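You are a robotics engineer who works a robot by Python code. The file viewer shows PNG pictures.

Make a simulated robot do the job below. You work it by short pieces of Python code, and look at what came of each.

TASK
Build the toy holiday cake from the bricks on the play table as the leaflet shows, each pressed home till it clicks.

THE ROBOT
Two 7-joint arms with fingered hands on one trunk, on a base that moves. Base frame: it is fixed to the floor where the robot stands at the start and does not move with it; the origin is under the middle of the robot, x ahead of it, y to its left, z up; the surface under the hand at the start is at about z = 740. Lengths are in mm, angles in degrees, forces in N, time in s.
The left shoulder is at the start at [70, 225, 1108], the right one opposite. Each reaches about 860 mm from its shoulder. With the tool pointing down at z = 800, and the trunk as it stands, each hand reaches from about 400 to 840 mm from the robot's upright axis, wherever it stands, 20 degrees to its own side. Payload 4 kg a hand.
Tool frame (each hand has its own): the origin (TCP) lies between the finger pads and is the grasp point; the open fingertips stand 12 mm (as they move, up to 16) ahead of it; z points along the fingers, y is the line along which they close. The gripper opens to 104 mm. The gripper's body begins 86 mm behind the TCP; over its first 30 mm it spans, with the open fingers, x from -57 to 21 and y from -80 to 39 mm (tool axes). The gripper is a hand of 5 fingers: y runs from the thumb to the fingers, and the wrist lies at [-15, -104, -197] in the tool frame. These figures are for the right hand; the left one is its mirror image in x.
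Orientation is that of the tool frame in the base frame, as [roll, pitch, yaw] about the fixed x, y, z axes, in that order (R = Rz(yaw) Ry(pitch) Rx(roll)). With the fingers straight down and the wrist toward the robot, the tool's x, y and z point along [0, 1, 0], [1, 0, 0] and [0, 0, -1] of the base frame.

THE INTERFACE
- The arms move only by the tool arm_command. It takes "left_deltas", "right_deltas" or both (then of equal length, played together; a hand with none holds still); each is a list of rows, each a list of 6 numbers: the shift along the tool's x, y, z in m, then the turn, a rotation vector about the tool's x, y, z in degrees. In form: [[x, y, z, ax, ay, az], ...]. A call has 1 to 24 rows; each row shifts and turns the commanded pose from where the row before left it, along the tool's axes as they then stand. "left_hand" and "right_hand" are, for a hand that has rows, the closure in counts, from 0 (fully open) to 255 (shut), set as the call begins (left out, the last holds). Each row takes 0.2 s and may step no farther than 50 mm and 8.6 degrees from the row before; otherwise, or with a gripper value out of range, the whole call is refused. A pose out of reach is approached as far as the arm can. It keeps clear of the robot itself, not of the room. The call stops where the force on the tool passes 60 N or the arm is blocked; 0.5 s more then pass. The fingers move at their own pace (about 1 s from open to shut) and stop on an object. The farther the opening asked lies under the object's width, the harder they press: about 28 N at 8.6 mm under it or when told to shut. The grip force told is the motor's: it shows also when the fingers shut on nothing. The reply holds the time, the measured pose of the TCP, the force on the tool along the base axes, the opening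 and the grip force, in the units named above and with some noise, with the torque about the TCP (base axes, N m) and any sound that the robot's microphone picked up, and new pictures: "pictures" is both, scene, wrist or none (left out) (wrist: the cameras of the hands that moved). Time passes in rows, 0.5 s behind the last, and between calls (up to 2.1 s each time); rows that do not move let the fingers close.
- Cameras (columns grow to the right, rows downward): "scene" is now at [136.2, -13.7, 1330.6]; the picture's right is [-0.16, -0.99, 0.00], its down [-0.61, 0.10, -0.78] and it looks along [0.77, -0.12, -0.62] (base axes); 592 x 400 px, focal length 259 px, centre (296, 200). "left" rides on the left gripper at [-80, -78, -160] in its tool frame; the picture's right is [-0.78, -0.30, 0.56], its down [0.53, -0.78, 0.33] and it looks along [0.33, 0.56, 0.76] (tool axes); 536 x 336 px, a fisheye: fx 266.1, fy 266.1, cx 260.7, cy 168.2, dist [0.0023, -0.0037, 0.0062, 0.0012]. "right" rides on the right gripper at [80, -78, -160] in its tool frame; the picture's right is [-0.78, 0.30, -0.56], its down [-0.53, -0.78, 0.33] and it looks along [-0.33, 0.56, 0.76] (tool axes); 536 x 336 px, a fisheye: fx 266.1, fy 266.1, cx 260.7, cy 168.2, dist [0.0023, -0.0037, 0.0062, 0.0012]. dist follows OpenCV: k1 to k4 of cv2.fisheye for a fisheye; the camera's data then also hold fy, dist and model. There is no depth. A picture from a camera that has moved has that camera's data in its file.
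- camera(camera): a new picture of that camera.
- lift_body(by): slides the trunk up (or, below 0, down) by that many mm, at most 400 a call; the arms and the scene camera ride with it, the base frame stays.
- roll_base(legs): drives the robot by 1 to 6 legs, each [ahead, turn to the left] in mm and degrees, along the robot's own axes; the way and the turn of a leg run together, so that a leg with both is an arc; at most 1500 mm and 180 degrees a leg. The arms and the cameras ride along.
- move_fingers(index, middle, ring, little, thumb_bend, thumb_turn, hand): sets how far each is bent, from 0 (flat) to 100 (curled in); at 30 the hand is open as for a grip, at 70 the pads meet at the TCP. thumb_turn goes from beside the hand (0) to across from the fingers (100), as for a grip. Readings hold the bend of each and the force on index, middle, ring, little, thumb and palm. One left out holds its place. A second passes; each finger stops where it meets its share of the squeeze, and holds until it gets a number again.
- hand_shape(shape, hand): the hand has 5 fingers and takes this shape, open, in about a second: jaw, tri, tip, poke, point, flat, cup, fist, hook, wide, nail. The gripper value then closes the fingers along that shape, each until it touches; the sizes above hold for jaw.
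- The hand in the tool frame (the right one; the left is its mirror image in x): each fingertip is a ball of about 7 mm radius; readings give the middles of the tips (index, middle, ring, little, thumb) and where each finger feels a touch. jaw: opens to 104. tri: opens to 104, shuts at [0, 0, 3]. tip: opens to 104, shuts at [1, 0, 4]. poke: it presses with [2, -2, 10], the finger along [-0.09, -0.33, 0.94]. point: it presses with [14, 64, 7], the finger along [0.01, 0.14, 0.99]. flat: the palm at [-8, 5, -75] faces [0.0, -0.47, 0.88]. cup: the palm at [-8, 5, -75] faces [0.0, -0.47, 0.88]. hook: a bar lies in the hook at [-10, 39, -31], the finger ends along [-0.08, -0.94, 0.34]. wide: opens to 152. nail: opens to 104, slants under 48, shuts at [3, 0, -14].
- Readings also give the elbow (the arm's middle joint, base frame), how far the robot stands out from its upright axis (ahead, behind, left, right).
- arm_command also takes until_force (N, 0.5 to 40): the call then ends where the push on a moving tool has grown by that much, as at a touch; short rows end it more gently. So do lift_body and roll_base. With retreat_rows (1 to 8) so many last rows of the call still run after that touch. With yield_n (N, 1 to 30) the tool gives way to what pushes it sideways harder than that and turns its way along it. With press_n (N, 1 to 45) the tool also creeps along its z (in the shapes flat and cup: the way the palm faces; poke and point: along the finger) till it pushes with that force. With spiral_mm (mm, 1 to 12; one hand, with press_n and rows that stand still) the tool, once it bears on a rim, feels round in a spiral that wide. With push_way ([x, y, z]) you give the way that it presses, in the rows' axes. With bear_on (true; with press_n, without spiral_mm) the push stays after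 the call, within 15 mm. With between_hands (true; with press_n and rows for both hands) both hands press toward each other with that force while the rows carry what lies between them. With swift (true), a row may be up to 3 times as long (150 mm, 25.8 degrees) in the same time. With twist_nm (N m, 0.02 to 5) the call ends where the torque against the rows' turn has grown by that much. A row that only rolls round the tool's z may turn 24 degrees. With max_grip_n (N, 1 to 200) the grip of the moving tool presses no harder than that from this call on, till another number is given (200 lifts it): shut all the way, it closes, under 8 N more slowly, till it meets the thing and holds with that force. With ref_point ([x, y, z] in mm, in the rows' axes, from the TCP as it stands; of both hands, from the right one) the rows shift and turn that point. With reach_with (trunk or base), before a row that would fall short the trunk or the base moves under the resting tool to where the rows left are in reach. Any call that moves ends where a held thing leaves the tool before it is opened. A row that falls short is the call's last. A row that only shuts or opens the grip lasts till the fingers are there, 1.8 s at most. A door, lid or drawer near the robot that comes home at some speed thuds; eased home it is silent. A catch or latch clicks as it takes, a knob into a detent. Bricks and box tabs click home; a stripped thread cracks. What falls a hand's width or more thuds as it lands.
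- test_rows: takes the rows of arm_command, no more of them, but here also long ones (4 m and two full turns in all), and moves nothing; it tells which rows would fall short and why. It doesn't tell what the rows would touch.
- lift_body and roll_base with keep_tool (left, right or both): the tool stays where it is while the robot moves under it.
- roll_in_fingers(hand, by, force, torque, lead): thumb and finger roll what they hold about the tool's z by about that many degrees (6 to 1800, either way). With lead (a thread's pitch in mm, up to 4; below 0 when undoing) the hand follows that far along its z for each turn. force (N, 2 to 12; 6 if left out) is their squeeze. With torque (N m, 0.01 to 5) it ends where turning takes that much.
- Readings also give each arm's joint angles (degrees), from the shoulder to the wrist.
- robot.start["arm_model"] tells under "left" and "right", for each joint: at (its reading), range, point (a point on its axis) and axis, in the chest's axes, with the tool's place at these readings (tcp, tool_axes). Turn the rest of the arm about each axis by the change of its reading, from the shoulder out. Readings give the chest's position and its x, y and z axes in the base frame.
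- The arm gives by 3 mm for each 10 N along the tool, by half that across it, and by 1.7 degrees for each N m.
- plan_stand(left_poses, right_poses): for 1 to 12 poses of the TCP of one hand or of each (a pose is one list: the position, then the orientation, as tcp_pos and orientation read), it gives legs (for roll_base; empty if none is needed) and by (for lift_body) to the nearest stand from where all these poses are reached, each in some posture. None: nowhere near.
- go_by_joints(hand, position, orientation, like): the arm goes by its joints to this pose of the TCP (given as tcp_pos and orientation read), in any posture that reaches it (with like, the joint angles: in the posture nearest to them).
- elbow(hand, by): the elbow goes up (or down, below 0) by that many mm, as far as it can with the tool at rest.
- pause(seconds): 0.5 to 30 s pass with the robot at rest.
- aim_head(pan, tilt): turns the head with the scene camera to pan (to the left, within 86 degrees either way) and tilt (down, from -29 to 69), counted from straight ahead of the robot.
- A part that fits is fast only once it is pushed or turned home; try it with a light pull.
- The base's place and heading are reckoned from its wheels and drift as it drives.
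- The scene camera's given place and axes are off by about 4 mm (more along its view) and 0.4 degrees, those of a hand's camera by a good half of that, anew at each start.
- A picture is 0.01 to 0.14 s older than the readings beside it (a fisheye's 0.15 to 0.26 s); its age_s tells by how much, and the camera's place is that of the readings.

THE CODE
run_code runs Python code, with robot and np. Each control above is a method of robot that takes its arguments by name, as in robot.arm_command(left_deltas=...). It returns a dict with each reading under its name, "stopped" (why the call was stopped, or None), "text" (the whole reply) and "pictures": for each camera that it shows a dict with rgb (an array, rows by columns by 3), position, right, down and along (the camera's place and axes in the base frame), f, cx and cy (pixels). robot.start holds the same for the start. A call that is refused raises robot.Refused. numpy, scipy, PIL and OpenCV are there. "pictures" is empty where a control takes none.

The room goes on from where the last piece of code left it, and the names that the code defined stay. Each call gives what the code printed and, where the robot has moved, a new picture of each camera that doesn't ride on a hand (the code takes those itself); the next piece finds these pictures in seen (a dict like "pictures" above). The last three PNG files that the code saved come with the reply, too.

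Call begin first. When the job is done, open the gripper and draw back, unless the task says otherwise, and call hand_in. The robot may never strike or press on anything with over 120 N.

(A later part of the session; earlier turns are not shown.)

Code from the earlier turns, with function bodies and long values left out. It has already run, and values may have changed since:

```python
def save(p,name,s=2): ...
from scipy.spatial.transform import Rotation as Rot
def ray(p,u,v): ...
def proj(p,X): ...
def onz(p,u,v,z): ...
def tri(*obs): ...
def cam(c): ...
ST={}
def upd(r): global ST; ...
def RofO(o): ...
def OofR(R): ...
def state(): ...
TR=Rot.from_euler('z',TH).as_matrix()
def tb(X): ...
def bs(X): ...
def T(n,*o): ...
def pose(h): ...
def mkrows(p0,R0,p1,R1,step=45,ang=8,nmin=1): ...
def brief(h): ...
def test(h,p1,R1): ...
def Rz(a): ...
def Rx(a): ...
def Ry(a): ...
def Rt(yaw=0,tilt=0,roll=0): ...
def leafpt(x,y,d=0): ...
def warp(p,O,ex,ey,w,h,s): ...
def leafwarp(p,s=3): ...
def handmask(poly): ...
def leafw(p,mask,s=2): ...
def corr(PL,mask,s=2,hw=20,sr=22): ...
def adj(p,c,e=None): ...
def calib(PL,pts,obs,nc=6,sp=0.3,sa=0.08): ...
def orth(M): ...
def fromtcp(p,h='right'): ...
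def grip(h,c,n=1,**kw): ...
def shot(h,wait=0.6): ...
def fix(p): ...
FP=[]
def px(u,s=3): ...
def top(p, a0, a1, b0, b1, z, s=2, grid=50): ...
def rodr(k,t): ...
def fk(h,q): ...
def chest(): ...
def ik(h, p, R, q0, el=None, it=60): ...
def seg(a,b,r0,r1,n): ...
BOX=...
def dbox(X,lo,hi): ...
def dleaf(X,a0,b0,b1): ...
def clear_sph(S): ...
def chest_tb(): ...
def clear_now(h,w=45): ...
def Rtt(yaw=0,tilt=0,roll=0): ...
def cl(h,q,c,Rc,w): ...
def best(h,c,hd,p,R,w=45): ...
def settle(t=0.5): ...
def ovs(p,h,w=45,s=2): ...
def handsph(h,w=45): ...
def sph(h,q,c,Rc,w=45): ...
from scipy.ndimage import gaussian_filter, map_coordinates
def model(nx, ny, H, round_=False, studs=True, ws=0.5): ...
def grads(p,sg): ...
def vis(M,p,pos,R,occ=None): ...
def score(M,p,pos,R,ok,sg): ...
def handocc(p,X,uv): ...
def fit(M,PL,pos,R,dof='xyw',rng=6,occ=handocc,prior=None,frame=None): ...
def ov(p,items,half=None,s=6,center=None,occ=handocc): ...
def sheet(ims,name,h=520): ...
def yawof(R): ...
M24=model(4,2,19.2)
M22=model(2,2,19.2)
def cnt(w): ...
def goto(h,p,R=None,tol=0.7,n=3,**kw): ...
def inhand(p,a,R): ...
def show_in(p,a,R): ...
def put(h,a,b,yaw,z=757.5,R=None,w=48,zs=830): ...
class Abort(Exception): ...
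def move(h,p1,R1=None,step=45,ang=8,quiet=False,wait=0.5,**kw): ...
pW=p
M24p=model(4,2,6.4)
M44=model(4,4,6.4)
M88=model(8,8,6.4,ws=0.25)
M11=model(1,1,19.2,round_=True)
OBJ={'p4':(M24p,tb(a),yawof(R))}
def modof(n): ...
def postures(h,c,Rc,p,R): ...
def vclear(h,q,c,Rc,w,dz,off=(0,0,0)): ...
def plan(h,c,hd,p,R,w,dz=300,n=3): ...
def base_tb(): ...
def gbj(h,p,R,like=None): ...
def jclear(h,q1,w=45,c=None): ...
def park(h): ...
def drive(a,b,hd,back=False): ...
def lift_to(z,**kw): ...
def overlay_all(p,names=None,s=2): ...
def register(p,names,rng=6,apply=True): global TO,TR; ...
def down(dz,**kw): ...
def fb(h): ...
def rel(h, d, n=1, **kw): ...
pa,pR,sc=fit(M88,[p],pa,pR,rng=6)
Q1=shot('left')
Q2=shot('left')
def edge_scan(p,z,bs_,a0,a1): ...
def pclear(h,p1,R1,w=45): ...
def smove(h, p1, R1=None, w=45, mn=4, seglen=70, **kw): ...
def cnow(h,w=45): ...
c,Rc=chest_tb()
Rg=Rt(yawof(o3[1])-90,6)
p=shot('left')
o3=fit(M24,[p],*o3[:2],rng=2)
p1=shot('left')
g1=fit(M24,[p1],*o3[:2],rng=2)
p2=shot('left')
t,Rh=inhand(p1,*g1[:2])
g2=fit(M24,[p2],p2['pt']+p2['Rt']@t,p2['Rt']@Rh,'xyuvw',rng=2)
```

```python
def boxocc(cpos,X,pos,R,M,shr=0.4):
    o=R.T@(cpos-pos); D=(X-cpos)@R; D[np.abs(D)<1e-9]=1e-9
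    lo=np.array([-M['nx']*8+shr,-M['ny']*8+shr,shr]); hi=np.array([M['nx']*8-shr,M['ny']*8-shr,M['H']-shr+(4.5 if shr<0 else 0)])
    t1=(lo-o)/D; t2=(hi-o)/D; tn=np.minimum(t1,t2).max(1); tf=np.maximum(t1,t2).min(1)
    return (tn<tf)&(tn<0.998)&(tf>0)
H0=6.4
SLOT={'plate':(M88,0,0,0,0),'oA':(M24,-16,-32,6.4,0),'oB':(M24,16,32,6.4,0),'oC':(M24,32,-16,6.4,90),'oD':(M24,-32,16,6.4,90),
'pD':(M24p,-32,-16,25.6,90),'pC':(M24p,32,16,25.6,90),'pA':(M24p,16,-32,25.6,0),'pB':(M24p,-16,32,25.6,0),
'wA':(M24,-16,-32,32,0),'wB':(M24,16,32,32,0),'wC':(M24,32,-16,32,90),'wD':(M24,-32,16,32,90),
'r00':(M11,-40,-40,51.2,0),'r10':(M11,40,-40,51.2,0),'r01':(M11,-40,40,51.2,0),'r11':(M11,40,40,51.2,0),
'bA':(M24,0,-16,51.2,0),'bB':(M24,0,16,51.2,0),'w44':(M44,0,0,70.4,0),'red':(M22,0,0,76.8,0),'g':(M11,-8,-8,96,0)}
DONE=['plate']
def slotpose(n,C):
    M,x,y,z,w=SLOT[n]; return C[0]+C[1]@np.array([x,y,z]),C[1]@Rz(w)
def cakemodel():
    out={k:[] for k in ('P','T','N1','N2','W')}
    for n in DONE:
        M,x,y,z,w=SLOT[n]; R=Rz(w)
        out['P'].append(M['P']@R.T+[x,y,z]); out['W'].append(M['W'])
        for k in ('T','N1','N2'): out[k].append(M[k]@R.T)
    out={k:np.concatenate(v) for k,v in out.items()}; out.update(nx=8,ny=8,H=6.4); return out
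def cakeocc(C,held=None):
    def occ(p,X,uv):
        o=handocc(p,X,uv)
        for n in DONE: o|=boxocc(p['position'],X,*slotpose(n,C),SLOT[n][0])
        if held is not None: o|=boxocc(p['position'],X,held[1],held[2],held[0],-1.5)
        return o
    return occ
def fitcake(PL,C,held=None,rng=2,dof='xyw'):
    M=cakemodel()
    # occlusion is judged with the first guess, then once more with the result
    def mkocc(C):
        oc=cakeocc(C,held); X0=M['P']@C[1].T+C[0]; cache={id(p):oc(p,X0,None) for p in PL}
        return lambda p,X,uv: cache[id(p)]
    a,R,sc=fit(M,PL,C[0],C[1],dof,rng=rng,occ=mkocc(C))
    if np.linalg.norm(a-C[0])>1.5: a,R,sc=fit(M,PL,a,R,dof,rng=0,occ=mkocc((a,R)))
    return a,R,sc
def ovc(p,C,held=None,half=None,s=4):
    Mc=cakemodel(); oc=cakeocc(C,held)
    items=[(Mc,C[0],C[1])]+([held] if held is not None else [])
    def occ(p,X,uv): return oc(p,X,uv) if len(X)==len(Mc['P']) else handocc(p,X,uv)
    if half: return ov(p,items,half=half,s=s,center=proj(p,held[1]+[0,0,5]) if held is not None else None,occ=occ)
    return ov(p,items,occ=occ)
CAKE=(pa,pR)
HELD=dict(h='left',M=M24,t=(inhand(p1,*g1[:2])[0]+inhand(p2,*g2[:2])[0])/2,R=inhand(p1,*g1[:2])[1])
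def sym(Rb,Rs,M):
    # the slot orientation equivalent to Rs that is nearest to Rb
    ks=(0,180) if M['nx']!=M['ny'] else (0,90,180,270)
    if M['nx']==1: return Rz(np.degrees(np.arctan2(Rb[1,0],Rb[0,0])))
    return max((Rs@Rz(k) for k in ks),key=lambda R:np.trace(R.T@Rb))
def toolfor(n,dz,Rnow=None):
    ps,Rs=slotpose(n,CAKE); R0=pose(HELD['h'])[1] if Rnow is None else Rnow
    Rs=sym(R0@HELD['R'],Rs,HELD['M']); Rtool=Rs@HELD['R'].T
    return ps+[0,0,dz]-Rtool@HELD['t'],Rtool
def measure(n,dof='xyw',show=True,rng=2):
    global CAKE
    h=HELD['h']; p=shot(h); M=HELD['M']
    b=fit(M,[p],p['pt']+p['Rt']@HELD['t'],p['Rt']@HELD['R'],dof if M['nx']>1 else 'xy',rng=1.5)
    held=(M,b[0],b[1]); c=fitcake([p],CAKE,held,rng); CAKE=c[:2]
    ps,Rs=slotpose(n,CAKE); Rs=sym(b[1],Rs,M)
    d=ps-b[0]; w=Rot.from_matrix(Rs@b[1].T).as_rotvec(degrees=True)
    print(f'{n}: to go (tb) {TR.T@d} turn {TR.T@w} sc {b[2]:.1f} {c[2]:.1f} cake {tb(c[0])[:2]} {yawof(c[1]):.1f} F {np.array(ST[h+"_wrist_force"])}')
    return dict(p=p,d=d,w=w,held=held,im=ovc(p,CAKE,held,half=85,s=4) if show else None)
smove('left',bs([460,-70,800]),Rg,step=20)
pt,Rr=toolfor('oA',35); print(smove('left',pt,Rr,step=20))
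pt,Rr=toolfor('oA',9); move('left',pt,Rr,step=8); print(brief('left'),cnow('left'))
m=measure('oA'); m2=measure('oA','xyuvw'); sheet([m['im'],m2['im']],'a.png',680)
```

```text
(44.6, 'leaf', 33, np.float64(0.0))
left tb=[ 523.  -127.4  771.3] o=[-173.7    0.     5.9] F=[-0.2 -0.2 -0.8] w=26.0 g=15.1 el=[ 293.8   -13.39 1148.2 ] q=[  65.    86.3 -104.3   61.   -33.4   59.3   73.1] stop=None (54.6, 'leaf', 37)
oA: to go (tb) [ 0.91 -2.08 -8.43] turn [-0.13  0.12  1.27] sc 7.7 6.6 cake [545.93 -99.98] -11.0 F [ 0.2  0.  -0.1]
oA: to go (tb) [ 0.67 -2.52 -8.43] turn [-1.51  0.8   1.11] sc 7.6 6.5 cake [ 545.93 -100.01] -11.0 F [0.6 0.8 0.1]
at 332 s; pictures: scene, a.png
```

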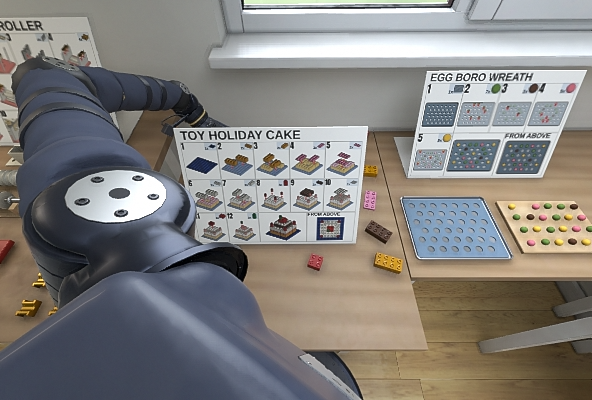

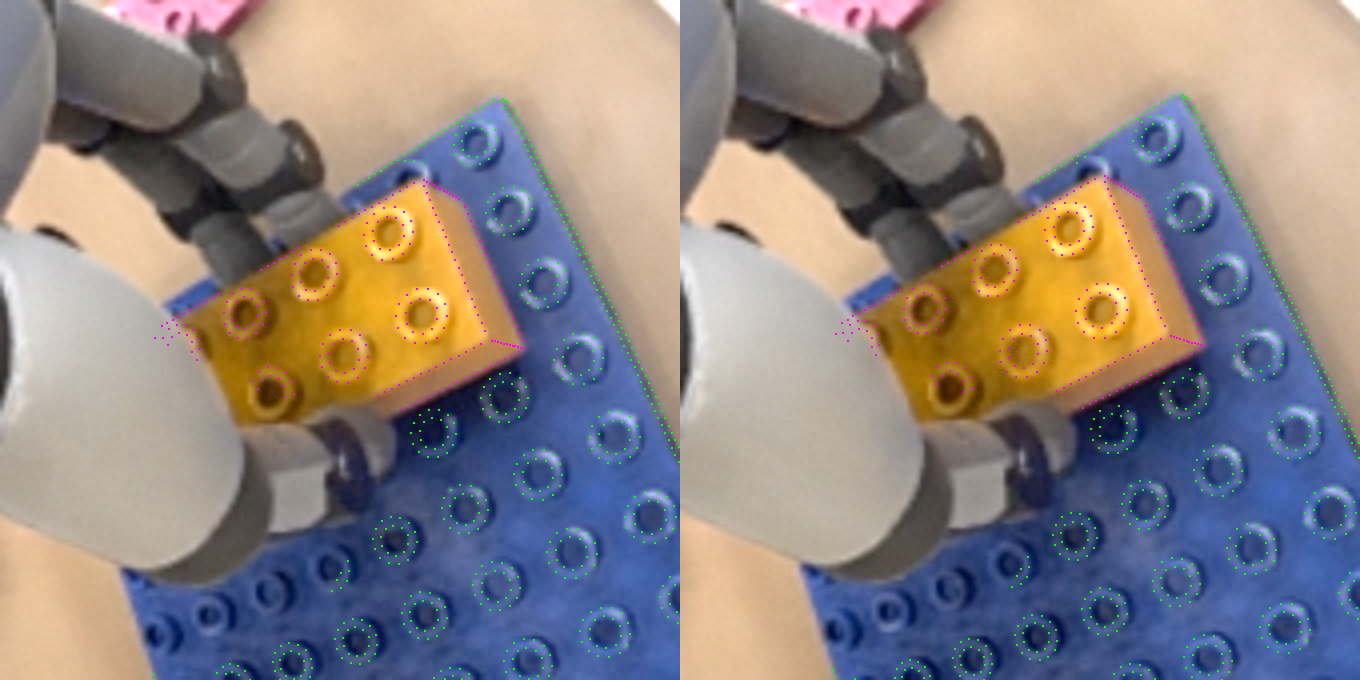

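```python
def sounds(r):
    s=[l for l in r['text'].split('\n') if any(k in l.lower() for k in ('sound','heard','click','thud','crack'))]
    if s: print('SOUND',s)
    return s
def nudge(h,d,w=(0,0,0),about=None,n=2,**kw):
    p,R=pose(h); w=np.radians(np.array(w,float)); d=np.array(d,float)
    if about is not None: d=d+Rot.from_rotvec(w).apply(p-about)-(p-about)
    row=[float(x) for x in np.r_[R.T@d/1000/n,np.degrees(R.T@w)/n]]
    r=upd(robot.arm_command(**{h+'_deltas':[row]*n},**kw)); sounds(r)
    if r['stopped']: print('STOP',r['stopped'][:110])
    return r
def servo(n,hover=7,tol=0.35,it=4,dof='xyw'):
    h=HELD['h']
    for i in range(it):
        m=measure(n,dof); d=m['d']+[0,0,hover]; w=np.array([0,0,m['w'][2]])
        if np.linalg.norm(d[:2])<tol and abs(w[2])<0.5 and abs(d[2])<1: break
        nudge(h,d,w,m['held'][1])
    return m
m=servo('oA')
r=nudge('left',[0,0,-8],n=8,until_force=3); fb('left'); print(ST['left_ft_torque'])
m=measure('oA'); m['im'].save('a.png')
```

```text
oA: to go (tb) [ 0.91 -2.08 -8.37] turn [-0.13  0.12  1.33] sc 7.7 6.6 cake [545.92 -99.98] -11.0 F [ 0.6 -1.  -0.2]
oA: to go (tb) [ 1.02  0.32 -5.56] turn [-0.04  0.1  -1.93] sc 7.8 6.7 cake [545.19 -99.9 ] -11.0 F [ 0.2 -0.9 -1.2]
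oA: to go (tb) [-0.29  0.17 -8.33] turn [-0.08  0.04  1.52] sc 7.8 6.5 cake [545.93 -99.76] -11.0 F [ 0.3 -0.1 -0.1]
oA: to go (tb) [-0.18 -0.23 -7.67] turn [0.02 0.14 0.23] sc 7.8 6.5 cake [ 545.9  -100.12] -11.0 F [-0.3  0.1 -0.1]
STOP stopped in row 6 (left hand): the force on the tool changed by as much as was asked; the commanded pose now li
left tb=[ 525.02 -129.09  767.6 ] o=[-173.9   -0.1    6.7] F=[-0.4 -1.   0.5] w=25.6 g=14.9 
    [[-9.6, 18.8, 3.6], [8.5, 19.9, 3.9], [24.1, -4.2, -64.5], [37.2, -6.0, -69.3], [-0.6, -22.0, 3.2]] [8.4, 6.2, 0.1, 0.0, 14.3, 0.1] [[-8.5, 14.2, 4.1], [8.4, 14.5, 3.7], None, None, [-0.1, -16.7, 3.2]]
[-0.04, 0.02, 0.03]
oA: to go (tb) [-0.12 -0.4  -4.27] turn [-0.02  0.15  0.43] sc 8.0 6.6 cake [ 546.94 -100.69] -11.1 F [-0.1  0.2  0.2]
at 338 s; pictures: scene, a.png
```

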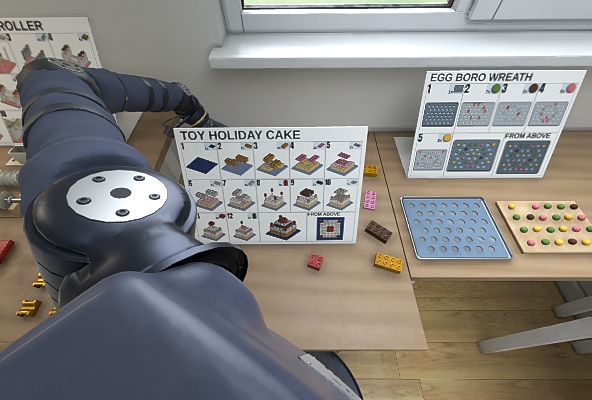

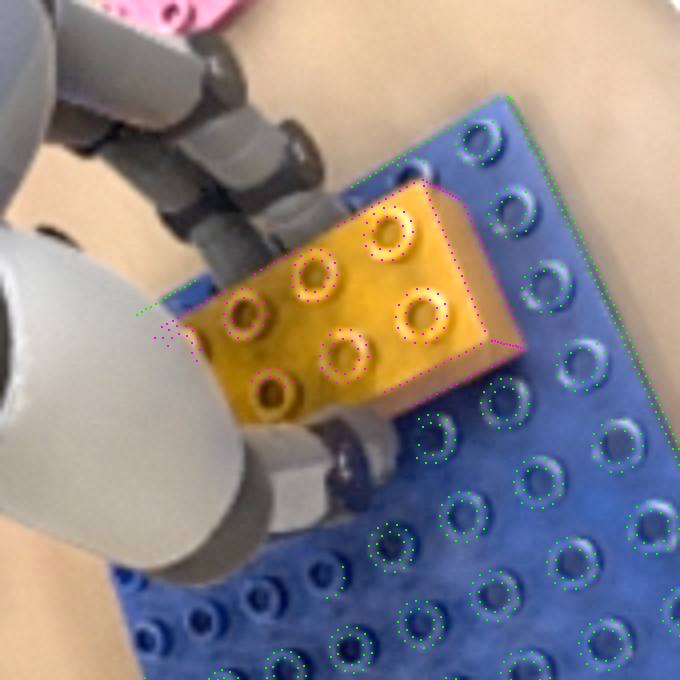

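```python
def press(h,N,rows=8,**kw):
    R=pose(h)[1]; way=[float(x) for x in R.T@np.array([0,0,-1.])]
    r=upd(robot.arm_command(**{h+'_deltas':[[0]*6]*rows},press_n=N,push_way=way,**kw)); 
    return r
r=press('left',10); print(r['text'].split('head pan')[1]); fb('left'); print(ST['left_ft_torque'])
m=measure('oA'); m['im'].save('a.png')
```

```text
, tilt: [44.9, 55.0]
left tb=[ 524.11 -129.78  765.3 ] o=[-174.2   -0.2    6.8] F=[-0.9  1.7  9.1] w=27.4 g=14.4 
    [[-9.0, 17.7, 3.2], [8.2, 18.9, 3.9], [24.1, -4.2, -64.5], [37.2, -6.0, -69.3], [0.2, -22.5, 3.0]] [8.2, 6.3, 0.1, 0.0, 15.8, 0.0] [[-8.5, 13.2, 4.5], [9.5, 14.2, 2.9], None, None, [0.2, -17.5, 2.3]]
[-0.04, -0.01, 0.0]
oA: to go (tb) [-1.21 -0.28 -1.95] turn [0.25 0.24 0.16] sc 7.7 6.8 cake [545.89 -99.85] -11.0 F [-1.1  1.8  8.8]
at 341 s; pictures: scene, a.png
```

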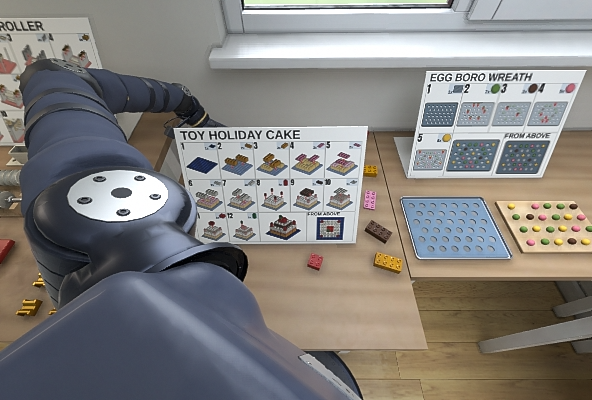

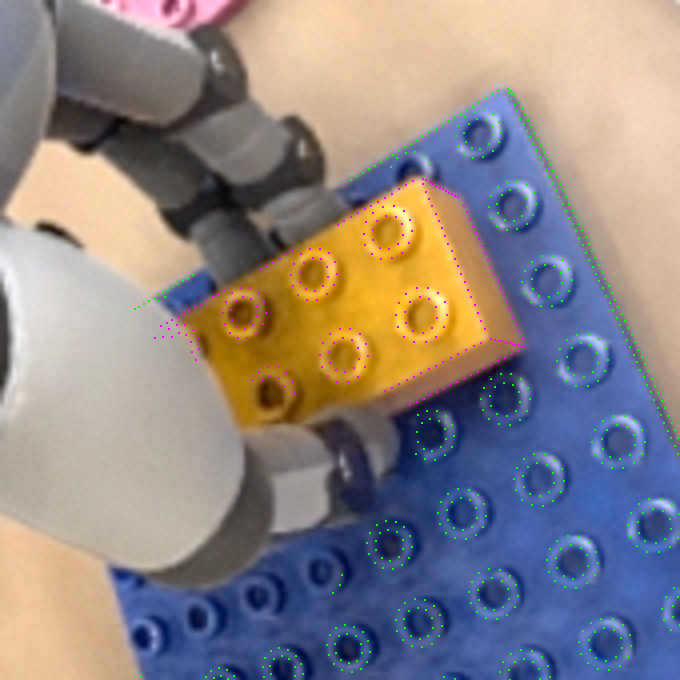

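```python
grip('left',255,2,max_grip_n=30); fb('left')
r=press('left',20,10,spiral_mm=2); print(r['text'].split('head pan')[1]); fb('left'); print(ST['left_ft_torque'])
m=measure('oA'); m['im'].save('a.png')
```

```text
left tb=[ 523.95 -129.63  765.4 ] o=[-174.2   -0.1    6.7] F=[-0.7  0.8  9.6] w=23.2 g=28.0 
    [[-9.8, 17.8, 4.2], [8.2, 18.9, 3.9], [24.1, -4.2, -64.5], [37.2, -6.0, -69.3], [0.1, -21.9, 2.0]] [14.9, 12.0, 0.1, 0.0, 28.1, 0.0] [[-8.6, 13.3, 4.3], [9.4, 14.2, 3.5], None, None, [-0.8, -18.0, 2.4]]
, tilt: [44.9, 55.0]
left tb=[ 522.99 -126.67  764.8 ] o=[-172.6   -1.1    7.3] F=[0.4 0.2 3.5] w=21.8 g=28.4 
    [[-9.2, 16.9, 3.9], [8.5, 18.8, 4.0], [24.1, -4.2, -64.5], [37.2, -6.0, -69.3], [1.4, -21.9, 2.2]] [15.9, 12.6, 0.0, 0.2, 28.2, 0.0] [[-9.2, 14.4, 3.9], [8.0, 15.1, 4.4], None, None, [0.6, -18.3, 1.3]]
[-0.07, 0.0, 0.01]
oA: to go (tb) [-1.1   1.59 -0.83] turn [-1.08  1.49  0.29] sc 7.4 7.1 cake [545.32 -95.67] -13.1 F [2.1 0.2 4.8]
at 359 s; pictures: scene, a.png
```

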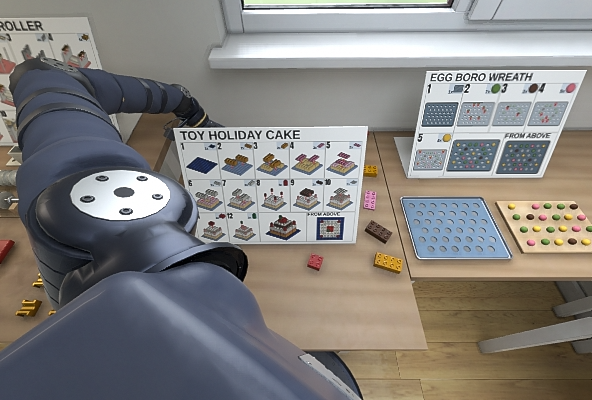

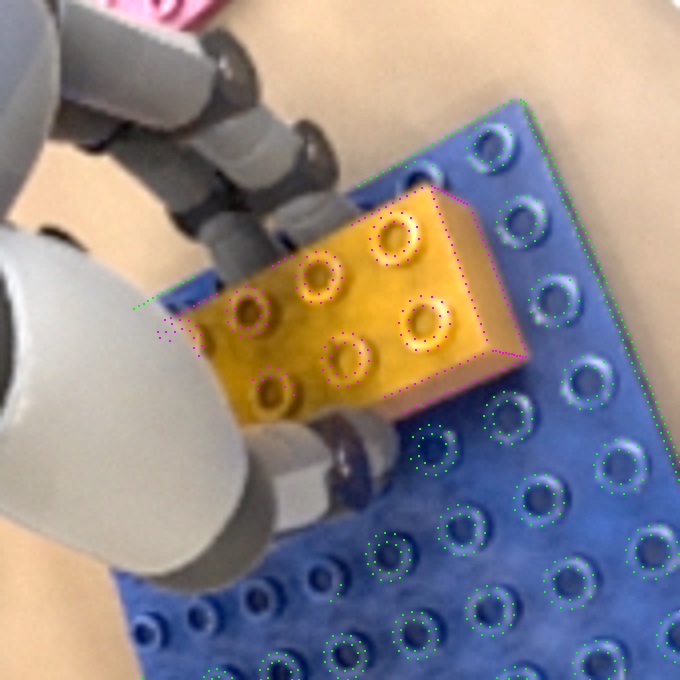

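```python
print([l for l in r['text'].split('\n') if not l.startswith(('right_','left_'))])
p=m['p']
# fit the brick's height with x,y,yaw tied to its slot
ps,Rs=slotpose('oA',CAKE)
for dof in ('z','zuv'):
    a,R,sc=fit(M24,[p],ps+[0,0,2],Rs,dof,rng=0); print(dof,a-ps,np.degrees(R[:2,2]),sc)
```

```text
['clock: 358.0', "left joints allow a turn about the tool's z of: [290.0, -40.0]", 'the left tool went since the first touch: [-2.5, 2.3, -0.8]', 'trunk travel left (down, up): [-666.0, 274.0]', 'robot x, y, heading: [324.5, -398.5, -28.6]', 'stands out: [486.0, 270.0, 760.0, 599.0]', 'chest position: [325.9, -398.5, 1169.7]', 'chest axes: [[0.8771, -0.4803, 0.0001], [0.4803, 0.8771, 0.0004], [-0.0002, -0.0003, 1.0]]', 'head pan, tilt: [44.9, 55.0]']
z [0.  0.  3.9] [0. 0.] 6.600068998201021
zuv [0.16 0.71 3.99] [-0.97 -4.25] 7.579700110496895
at 359 s; pictures: none, as the robot has not moved
```

```python
def extra(r): return [l for l in r['text'].split('\n') if not l.startswith(('right_','left_','trunk','robot x','stands','chest','head','clock')) and 'joints allow' not in l]
def seat(n,p):
    global CAKE
    ps,Rs=slotpose(n,CAKE); M=SLOT[n][0]
    c=fitcake([p],CAKE,(M,ps+[0,0,2],Rs)); CAKE=c[:2]; ps,Rs=slotpose(n,CAKE)
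    a,R,sc=fit(M,[p],ps+[0,0,2],Rs,'zuv',rng=0); print(n,'height',round((a-ps)[2]+0,1),'lean',np.degrees(TR.T@R[:,2])[:2],round(sc,1))
    return (M,a,R)
r=press('left',25,12); print(extra(r)); fb('left'); print(ST['left_ft_torque'])
p=shot('left'); hd=seat('oA',p); ovc(p,CAKE,hd,half=85).save('a.png')
```

```text
[]
left tb=[ 522.25 -127.5   762.9 ] o=[-172.9   -1.5    7.6] F=[-1.9  0.6 26.8] w=23.0 g=27.8 
    [[-9.2, 16.3, 3.1], [7.6, 17.7, 3.9], [24.1, -4.2, -64.5], [37.2, -6.0, -69.3], [2.2, -23.3, 2.8]] [29.5, 12.4, 0.0, 0.0, 31.2, 0.1] [[-8.9, 13.9, 5.7], [9.4, 14.5, 2.5], None, None, [1.4, -19.2, 2.4]]
[-0.11, 0.08, 0.04]
oA height 3.3 lean [-1.22 -2.8 ] 7.7
at 362 s; pictures: scene, a.png
```

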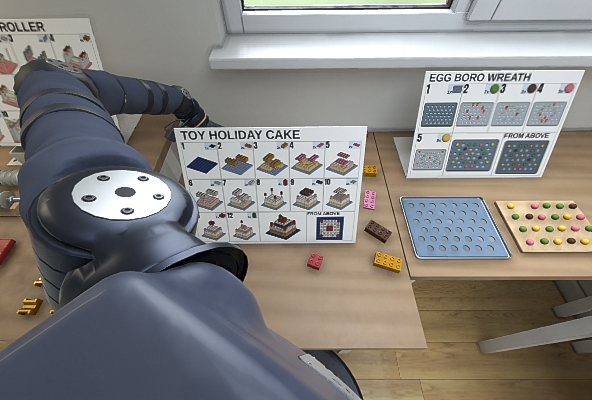

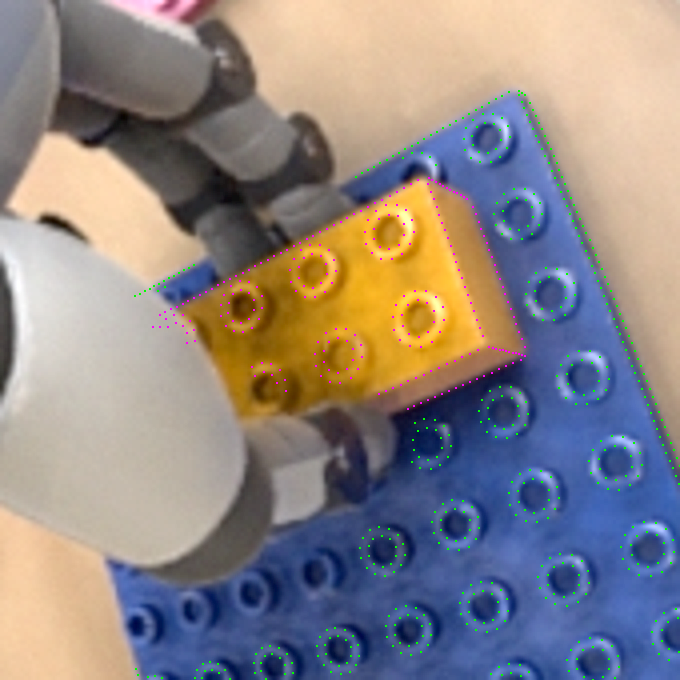

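```python
r=press('left',2,10); fb('left')
grip('left',cnt(44),3); fb('left')
move('left',pose('left')[0]+[0,0,30],step=6)
ps,Rs=slotpose('oA',CAKE)
move('left',ps+[0,0,48],Rt(yawof(Rs)-90,0))
p=shot('left'); hd=seat('oA',p); 
a,R,sc=fit(M24,[p],hd[1],hd[2],'xyzuvw',rng=0); print(CAKE[1].T@(a-slotpose('oA',CAKE)[0]),np.degrees(CAKE[1].T@R[:,2]),yawof(R)-yawof(CAKE[1]),sc)
ovc(p,CAKE,hd,half=60,s=6).save('a.png')
```

```text
left tb=[ 521.99 -126.91  765.2 ] o=[-172.7   -1.     7.2] F=[ 0.6 -1.7  3.1] w=22.1 g=27.8 
    [[-8.4, 16.0, 4.7], [8.2, 19.2, 2.4], [24.1, -4.2, -64.5], [37.2, -6.0, -69.3], [2.2, -23.3, 2.8]] [17.0, 12.8, 0.1, 0.0, 26.1, 0.0] [[-9.0, 14.0, 4.7], [8.7, 14.4, 3.4], None, None, [1.0, -17.4, 2.5]]
left tb=[ 521.82 -127.18  762.9 ] o=[-172.5   -1.1    7.2] F=[-0.3 -0.1  0.3] w=44.6 g=0.1 
    [[-8.9, 29.4, 4.0], [9.4, 29.4, 3.7], [24.1, -6.6, -54.9], [36.8, -7.3, -61.6], [0.4, -29.4, 2.5]] [0.1, 0.3, 0.0, 0.0, 0.0, 0.0] [None, [6.7, 25.7, 8.8], None, None, None]
oA height 3.8 lean [-1.28 -2.81] 8.2
[ 0.12 -0.01  3.23] [-0.46 -2.27 57.25] 0.3434496813803243 8.310355143988243
at 370 s; pictures: scene, a.png
```

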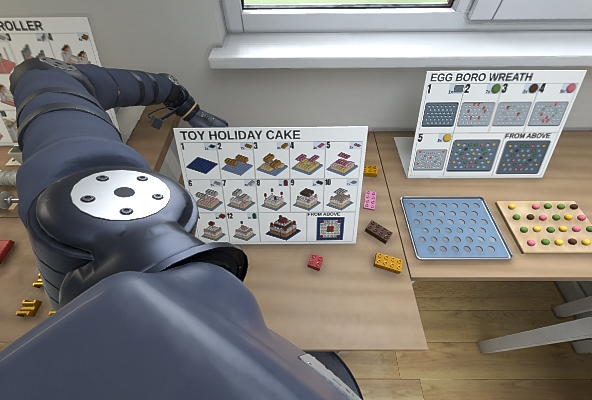

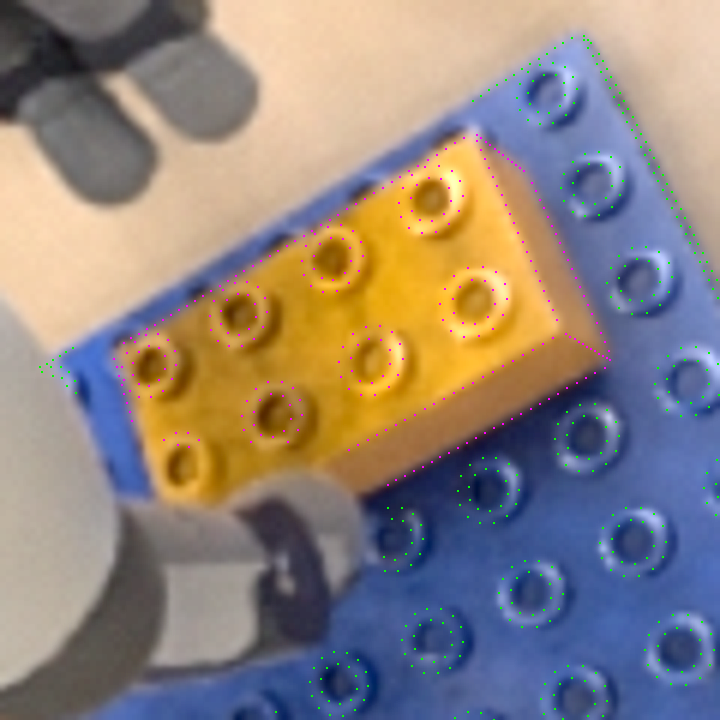

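```python
grip('left',250,3,max_grip_n=10); fb('left')
goto('left',ps+[0,0,19.2+4.5+3+11+4],Rt(yawof(Rs)-90,0),tol=0.8)
r=nudge('left',[0,0,-12],n=8,until_force=3); fb('left')
for N in (20,30,42):
    r=press('left',N,12); print(N,extra(r)); fb('left'); print(ST['left_ft_torque'])
    if sounds(r): break
nudge('left',[0,0,35],n=6); grip('left',cnt(44),2)
p=shot('left'); hd=seat('oA',p); ovc(p,CAKE,hd,half=60,s=6).save('a.png')
```

```text
left tb=[ 522.43 -122.68  796.1 ] o=[-179.9   -0.1    2.4] F=[-0.4  0.3  0.9] w=2.2 g=0.1 
    [[-9.0, 7.8, 4.4], [9.2, 8.6, 3.9], [24.1, -6.6, -54.9], [36.7, -8.5, -62.0], [0.2, -8.5, 3.2]] [0.0, 0.1, 0.0, 0.0, 0.0, 0.0] None
STOP stopped in row 5 (left hand): the force on the tool changed by as much as was asked; the commanded pose now li
left tb=[ 522.16 -124.78  784.2 ] o=[179.9   0.3   2.4] F=[-0.1  0.6 -0.8] w=2.2 g=0.0 
    [[-9.0, 7.8, 4.4], [9.2, 8.6, 3.9], [24.1, -6.6, -54.9], [36.7, -8.5, -62.0], [0.2, -8.5, 3.2]] [0.1, 0.4, 0.1, 0.0, 0.0, 0.0] [None, [11.1, 5.9, 12.0], None, None, None]
20 []
left tb=[ 520.02 -125.03  781.8 ] o=[179.8   0.1   2.6] F=[-1.   1.4 17.6] w=3.0 g=0.0 
    [[-9.2, 7.3, 3.6], [9.2, 8.6, 3.9], [24.1, -6.6, -54.9], [36.7, -8.5, -62.0], [1.5, -10.0, 2.6]] [9.9, 0.9, 0.0, 0.1, 7.4, 0.0] [[-5.9, 8.2, 10.9], [11.7, 5.5, 12.2], None, None, [4.9, -12.5, 10.8]]
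[-0.02, 0.06, 0.01]
30 ['heard: click']
left tb=[ 520.78 -126.06  780.6 ] o=[179.3  -0.3   2.5] F=[-2.8  0.7 31.6] w=0.4 g=0.0 
    [[-8.2, 5.1, 3.3], [8.7, 7.3, 3.0], [25.6, -6.7, -56.5], [36.7, -8.5, -62.0], [-0.6, -6.5, 3.3]] [23.0, 8.2, 0.0, 0.1, 3.2, 0.1] [[-5.6, 5.9, 10.8], [12.1, 4.4, 10.8], None, None, [0.5, -9.7, 10.6]]
[-0.18, 0.05, -0.09]
SOUND ['heard: click']
oA height 0.6 lean [-0.62  0.1 ] 8.7
at 384 s; pictures: scene, a.png
```

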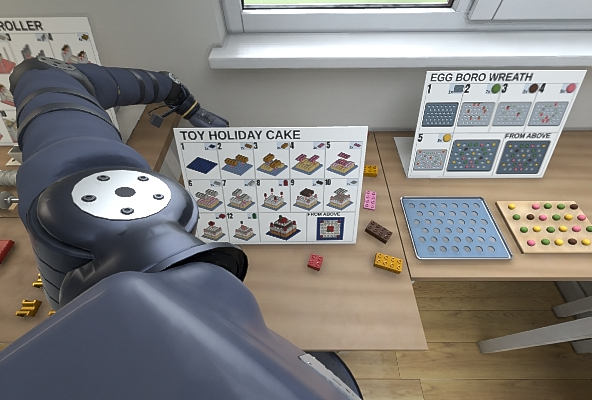

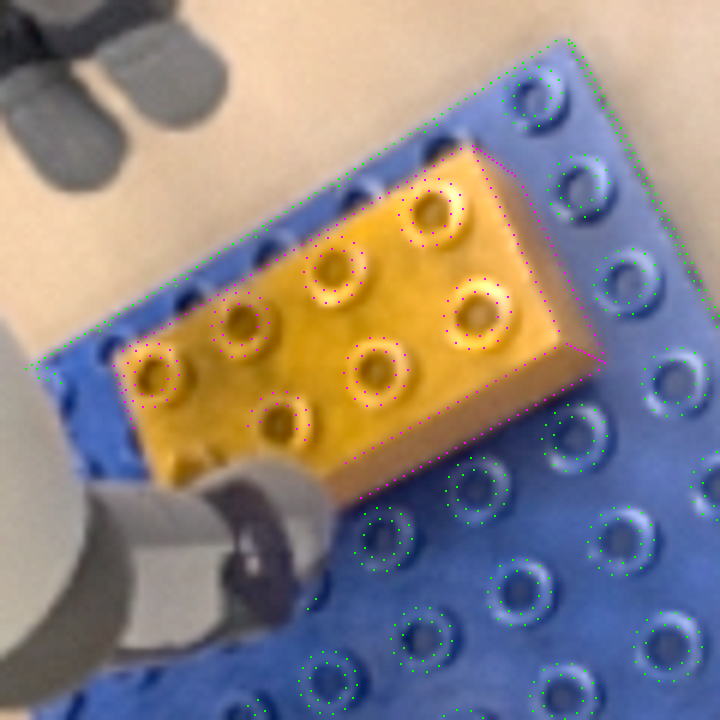

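```python
DONE.append('oA')
CAKE=fitcake([p],CAKE)[:2]; ps,Rs=slotpose('oA',CAKE); Rg=Rt(yawof(Rs)-90,0)
goto('left',ps+[0,0,17.3],Rg,step=6,until_force=4,tol=0.8); fb('left')
grip('left',255,2,max_grip_n=25); settle(); fb('left'); F0=np.array(settle(1)['left_wrist_force'])
p1=shot('left'); CAKE=fitcake([p1],CAKE)[:2]; tC,RC=inhand(p1,*CAKE)
nudge('left',[0,0,25],n=8); settle(2); fb('left'); print(ST['left_ft_torque'])
p2=shot('left'); a,R,sc=fitcake([p2],(p2['pt']+p2['Rt']@tC,p2['Rt']@RC),dof='xyzuvw',rng=0); print(tb(a),np.degrees(TR.T@R[:,2])[:2],sc)
ovc(p2,(a,R)).save('a.png')
```

```text
left tb=[ 524.57 -122.44  763.9 ] o=[180.   -0.1   2.6] F=[-1.   1.   0.2] w=42.7 g=0.1 
    [[-9.4, 28.9, 4.2], [8.4, 29.1, 4.0], [25.6, -6.7, -56.5], [36.7, -8.5, -62.0], [0.4, -30.5, 2.8]] [0.0, 0.0, 0.1, 0.0, 0.0, 0.1] None
left tb=[ 524.6  -122.34  763.7 ] o=[180.   -0.1   2.7] F=[-0.2  0.  -0.1] w=22.8 g=24.7 
    [[-8.5, 19.1, 3.8], [8.8, 19.4, 4.1], [24.8, -6.3, -64.6], [37.1, -5.6, -70.0], [-0.1, -21.8, 2.5]] [12.2, 12.1, 0.1, 0.1, 24.3, 0.1] [[-7.7, 14.8, 4.2], [7.6, 15.9, 4.2], None, None, [0.0, -15.6, 3.5]]
left tb=[ 525.23 -122.31  789.2 ] o=[180.   -0.1   2.7] F=[ 0.4 -0.6 -1.3] w=22.7 g=25.0 
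    [[-8.5, 19.1, 3.8], [8.8, 19.4, 4.1], [25.2, -3.4, -66.0], [37.1, -5.6, -70.0], [-0.1, -21.8, 2.5]] [12.3, 12.1, 0.1, 0.0, 24.4, 0.1] [[-8.3, 15.5, 4.2], [8.3, 15.5, 4.3], None, None, [0.1, -16.4, 3.0]]
[-0.02, -0.02, -0.01]
[545.79 -93.17 764.99] [ 0.35 -0.44] 7.148984454599428
at 398 s; pictures: scene, a.png
```

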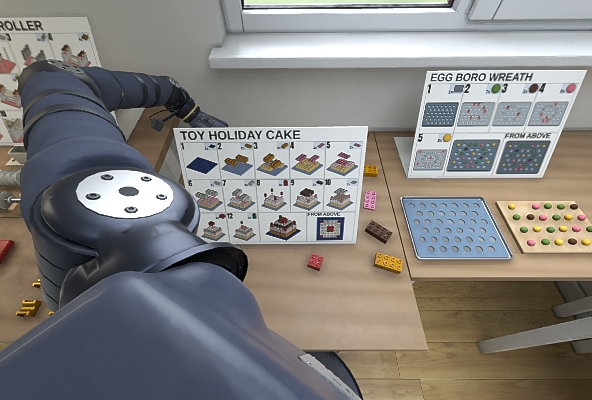

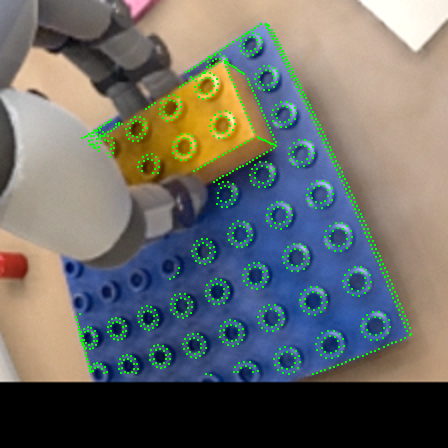

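```python
move('left',pose('left')[0]+TR@np.array([-10,0,20]),step=10)
c,Rc=chest_tb(); print(c,vclear('left',ST['left_joint angles'],c,Rc,35,1440-c[2]))
lift_to(1440); fb('left')
print(smove('left',bs([480,-130,1110]),Rt(-100),step=20))
print(smove('left',bs([190,-300,1110]),Rt(-90),step=20)); print(brief('left'))
for tgt,yw in (([84,-362,764],-90),([84,-362,764],-60),([110,-362,764],-90)):
    print(tgt,yw,test('left',bs(tgt),Rt(yw))['text'][:330])
```

```text
[-166.29 -334.59 1170.1 ] (62.4, 'sill', 25)
left tb=[ 514.05 -122.24 1077.7 ] o=[180.   -0.1   2.7] F=[ 0.4  0.  -0.8] w=22.4 g=25.7 
    [[-10.4, 19.0, 4.3], [7.1, 20.4, 4.6], [25.2, -3.4, -66.0], [37.1, -5.6, -70.0], [-0.1, -21.8, 2.5]] [12.3, 12.3, 0.0, 0.1, 24.5, 0.0] [[-10.2, 15.4, 4.1], [7.9, 15.4, 4.7], None, None, [0.0, -15.3, 3.7]]
(118.6, 'wallL', 29, np.float64(0.0))
Traceback (most recent call last):
  File "code60", line 6, in <module>
    print(smove('left',bs([190,-300,1110]),Rt(-90),step=20)); print(brief('left'))
          ~~~~~^^^^^^^^^^^^^^^^^^^^^^^^^^^^^^^^^^^^^^^^^^^^
  File "code49", line 18, in smove
    move(h,pt,Rr,**kw)
    ~~~~^^^^^^^^^^^^^^
  File "code30", line 20, in move
    raise Abort(f"off {e:.1f} mm {ea:.1f} deg; {r['text'].splitlines()[-1]}; {brief(h)}")
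Abort: off 28.5 mm 0.9 deg; head pan, tilt: [44.9, 55.0]; left tb=[ 214.92 -286.14 1110.1 ] o=[-180.     0.2   14.5] F=[ 0.2  0.5 -1. ] w=22.2 g=25.3 el=[ 209.74   55.93 1507.7 ] q=[  46.9  109.9  -96.3  143.6 -118.9   15.3  173.6] stop=None
at 415 s; pictures: scene
```

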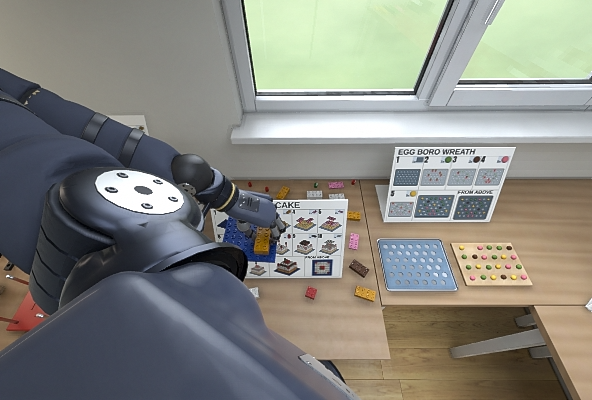

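```python
for tgt,yw in (([180,-320,900],-90),([84,-362,764],-90),([84,-362,764],-110),([84,-362,764],-60)):
    print(tgt,yw,test('left',bs(tgt),Rt(yw))['text'].split('\n')[0][:330])
```

```text
[180, -320, 900] -90 left hand would fall short: row 1, 2 (row 1: joint 3, 7 at its end (1 is at the shoulder); short by 46.0 mm and 0.0 degrees; another posture of the arm reaches the last pose; with reach_with the robot looks for a place from which the rows are in reach)
[84, -362, 764] -90 left hand would fall short: row 1, 2 (row 1: joint 3, 7 at its end (1 is at the shoulder); short by 132.0 mm and 0.0 degrees; another posture of the arm reaches the last pose; with reach_with the robot looks for a place from which the rows are in reach)
[84, -362, 764] -110 left hand would fall short: row 1, 2 (row 1: joint 3, 7 at its end (1 is at the shoulder); short by 123.0 mm and 6.0 degrees; another posture of the arm reaches the last pose; with reach_with the robot looks for a place from which the rows are in reach)
[84, -362, 764] -60 left hand would fall short: row 1, 2 (row 1: joint 3, 4, 7 at its end (1 is at the shoulder); short by 142.0 mm and 12.0 degrees; another posture of the arm reaches the last pose; with reach_with the robot looks for a place from which the rows are in reach)
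at 415 s; pictures: scene
```

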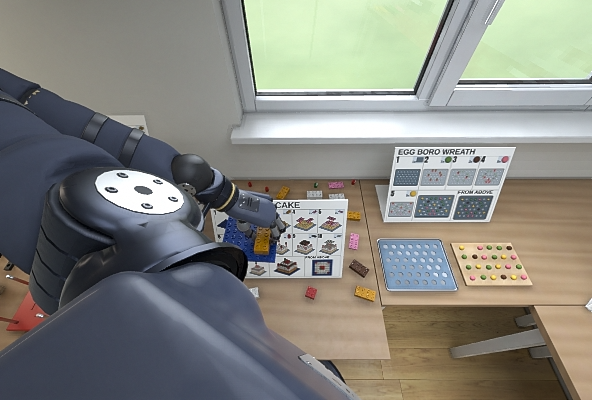

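```python
r=upd(robot.roll_base(legs=[[-130,0]])); print(r['stopped']); settle()
print(base_tb(),brief('left'))
move('left',bs([160,-215,1090]),Rt(-80),step=15); print(brief('left'))
for tgt,yw in (([150,-300,1050],-90),([84,-362,1000],-90),([84,-362,900],-90),([84,-362,764],-90)):
    print(tgt,yw,test('left',bs(tgt),Rt(yw))['text'].split('\n')[0][:330])
```

```text
None
(array([-260.56, -243.92]), np.float64(-43.8434395920142)) left tb=[ 123.15 -198.43 1110.3 ] o=[179.9   0.1  14.6] F=[ 0.8 -0.4 -0.4] w=22.2 g=24.8 el=[ 119.47  143.02 1505.8 ] q=[  47.3  109.9  -97.   143.5 -119.3   15.   173.6] stop=None
left tb=[ 158.47 -212.58 1089.7 ] o=[-180.    -0.1   25.4] F=[ 0.3  0.2 -0.3] w=22.2 g=24.4 el=[  63.52  171.54 1386.8 ] q=[ 106.9  116.9 -141.8  139.7 -119.4   36.8  172.6] stop=None
[150, -300, 1050] -90 left hand would fall short: row 1 (row 1: joint 3, 7 at its end (1 is at the shoulder); short by 86.0 mm and 9.0 degrees; another posture of the arm reaches the last pose; with reach_with the robot looks for a place from which the rows are in reach)
[84, -362, 1000] -90 left hand would fall short: row 1 (row 1: joint 3, 7 at its end (1 is at the shoulder); short by 182.0 mm and 10.0 degrees; another posture of the arm reaches the last pose; with reach_with the robot looks for a place from which the rows are in reach)
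[84, -362, 900] -90 left hand would fall short: row 1, 2 (row 1: joint 3, 7 at its end (1 is at the shoulder); short by 119.0 mm and 4.0 degrees; another posture of the arm reaches the last pose; with reach_with the robot looks for a place from which the rows are in reach)
[84, -362, 764] -90 left hand would fall short: row 1, 2 (row 1: joint 3, 7 at its end (1 is at the shoulder); short by 173.0 mm and 5.0 degrees; another posture of the arm reaches the last pose; with reach_with the robot looks for a place from which the rows are in reach)
at 419 s; pictures: scene
```

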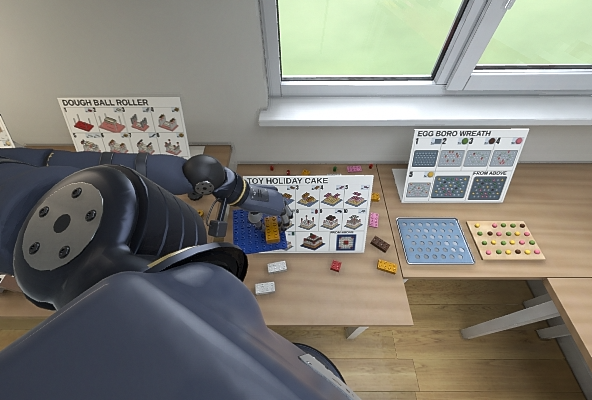

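```python
r=upd(robot.roll_base(legs=[[0,-22]])); print(r['stopped']); settle()
print(base_tb(),brief('left'))
for tgt,yw in (([84,-366,1090],-90),([90,-366,1110],-90),([90,-366,1050],-90),([100,-366,1090],-85)):
    print(tgt,yw,test('left',bs(tgt),Rt(yw))['text'].split('\n')[0][:200])
```

```text
None
(array([-260.37, -246.25]), np.float64(-66.04343959201421)) left tb=[ 138.96 -374.38 1090.1 ] o=[-180.    -0.1    3.4] F=[-0.1  0.2 -0.8] w=22.2 g=24.9 el=[ 198.    18.4 1385.6] q=[ 107.1  116.7 -142.1  139.7 -119.7   36.8  173. ] stop=None
[84, -366, 1090] -90 left hand would fall short: row 1 (row 1: joint 3, 4, 7 at its end (1 is at the shoulder); short by 47.0 mm and 10.0 degrees; the last pose is in reach with the trunk moved by -350.0 mm; with reach_wi
[90, -366, 1110] -90 left hand would fall short: row 1 (row 1: joint 3, 4, 7 at its end (1 is at the shoulder); short by 41.0 mm and 9.0 degrees; the last pose is in reach with the trunk moved by -350.0 mm; with reach_wit
[90, -366, 1050] -90 left hand would fall short: row 1 (row 1: joint 3, 7 at its end (1 is at the shoulder); short by 57.0 mm and 11.0 degrees; another posture of the arm reaches the last pose; with reach_with the robot l
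[100, -366, 1090] -85 left hand would fall short: row 1 (row 1: joint 3, 7 at its end (1 is at the shoulder); short by 34.0 mm and 14.0 degrees; the last pose is in reach with the trunk moved by -350.0 mm; with reach_with
at 421 s; pictures: scene
```

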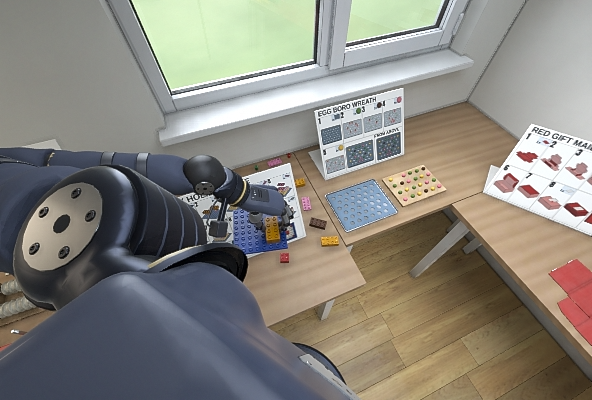

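```python
r=upd(robot.roll_base(legs=[[0,-10],[-100,0]])); print(r['stopped']); settle()
print(base_tb(),brief('left'))
c,Rc=chest_tb(); print(vclear('left',ST['left_joint angles'],c-[0,0,330],Rc,35,330),vclear('right',ST['right_joint angles'],c-[0,0,330],Rc,50,330))
down(280); print(brief('left'))
p=shot('left'); CAKE=(p['pt']+p['Rt']@tC,p['Rt']@RC); a,R,sc=fitcake([p],CAKE,dof='xyzuvw',rng=1); print(tb(a),yawof(R),np.degrees(TR.T@R[:,2])[:2],sc)
overlay_all(p).save('a.png')
```

```text
None
(array([-287.36, -148.11]), np.float64(-76.1434395920142)) left tb=[  86.44 -343.59 1089.9 ] o=[-179.9   -0.2   -6.8] F=[-0.3  0.  -0.9] w=22.4 g=24.6 el=[ 211.72   36.3  1382.4 ] q=[ 108.1  117.2 -142.6  139.6 -119.5   37.4  172.4] stop=None
(113.7, 'foot', 18) (551.9, 'ltab', 49)
left tb=[  84.95 -342.97  809.6 ] o=[-179.8   -0.2   -6.8] F=[ 0.6 -1.1 -0.9] w=22.4 g=25.4 el=[ 212.91   33.07 1104.2 ] q=[ 108.4  117.3 -143.2  139.6 -119.9   37.3  172.4] stop=None
[ 111.64 -317.8   785.88] -22.631317139110653 [ 0.04 -0.64] 8.973648507739428
at 429 s; pictures: scene, a.png
```

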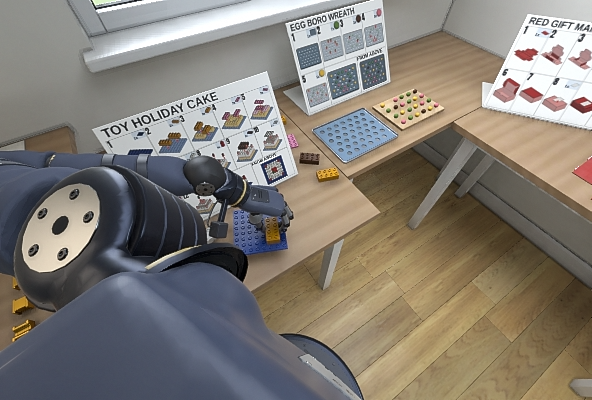

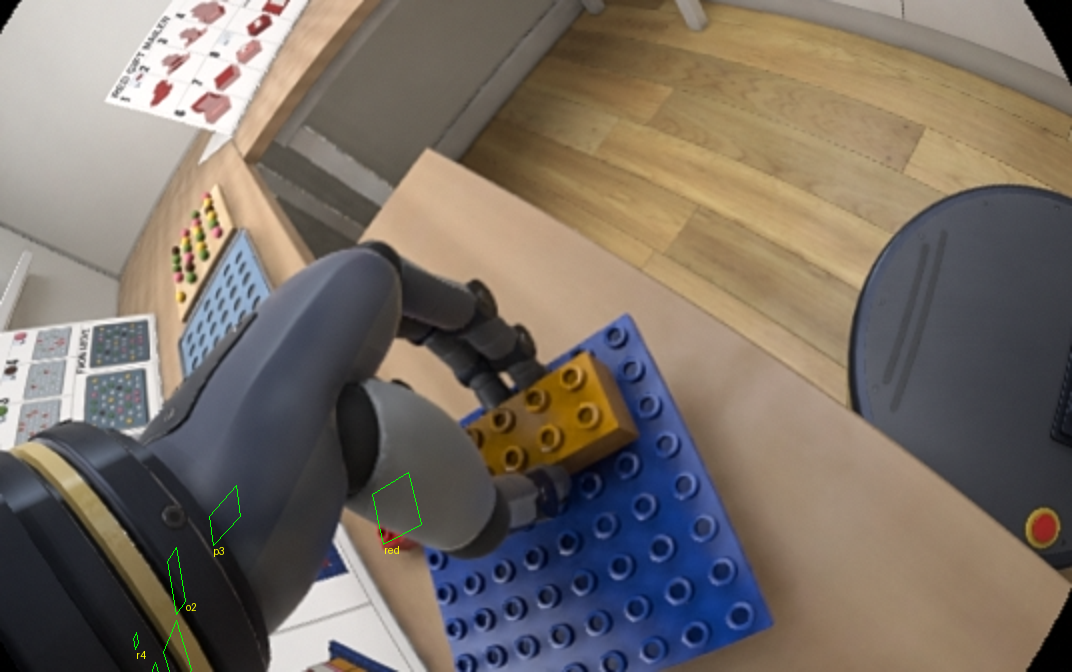

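```python
print('corner',tb(onz(p,428/2,148/2,740)),'edge',tb(onz(p,850/2,405/2,740)),tb(onz(p,1068/2,582/2,740)))
print('red',tb(onz(p,383/2,540/2,759)),tb(onz(p,418/2,545/2,745)), 'leaf bottom',tb(onz(p,342/2,522/2,742)),tb(onz(p,422/2,670/2,742)))
print('ref corner',tb(onz(FP[0],px(797),px(1005),740)),tb(onz(FP[0],px(838),px(885),740)),'ref leaf BR',tb(onz(FP[0],px(632),px(484),742)), 'ref edge',tb(onz(pW,5/2,440/2,740)),tb(onz(pW,400/2,671/2,740)))
sheet([top(p,-20,280,-520,-200,745,3,20)],'a.png',900)
```

```text
corner [   5.04 -639.31  740.  ] edge [  -0.97 -267.6   740.  ] [  -0.87 -143.57  740.  ]
red [ 209.32 -404.05  759.  ] [ 199.67 -392.64  745.  ] leaf bottom [ 247.09 -454.73  742.  ] [ 249.91 -336.81  742.  ]
ref corner [ 111.63 -641.69  740.  ] [ 155.85 -643.15  740.  ] ref leaf BR [ 245.92 -520.33  742.  ] ref edge [  5.53   6.32 740.  ] [   0.7  -204.53  740.  ]
at 429 s; pictures: a.png
```

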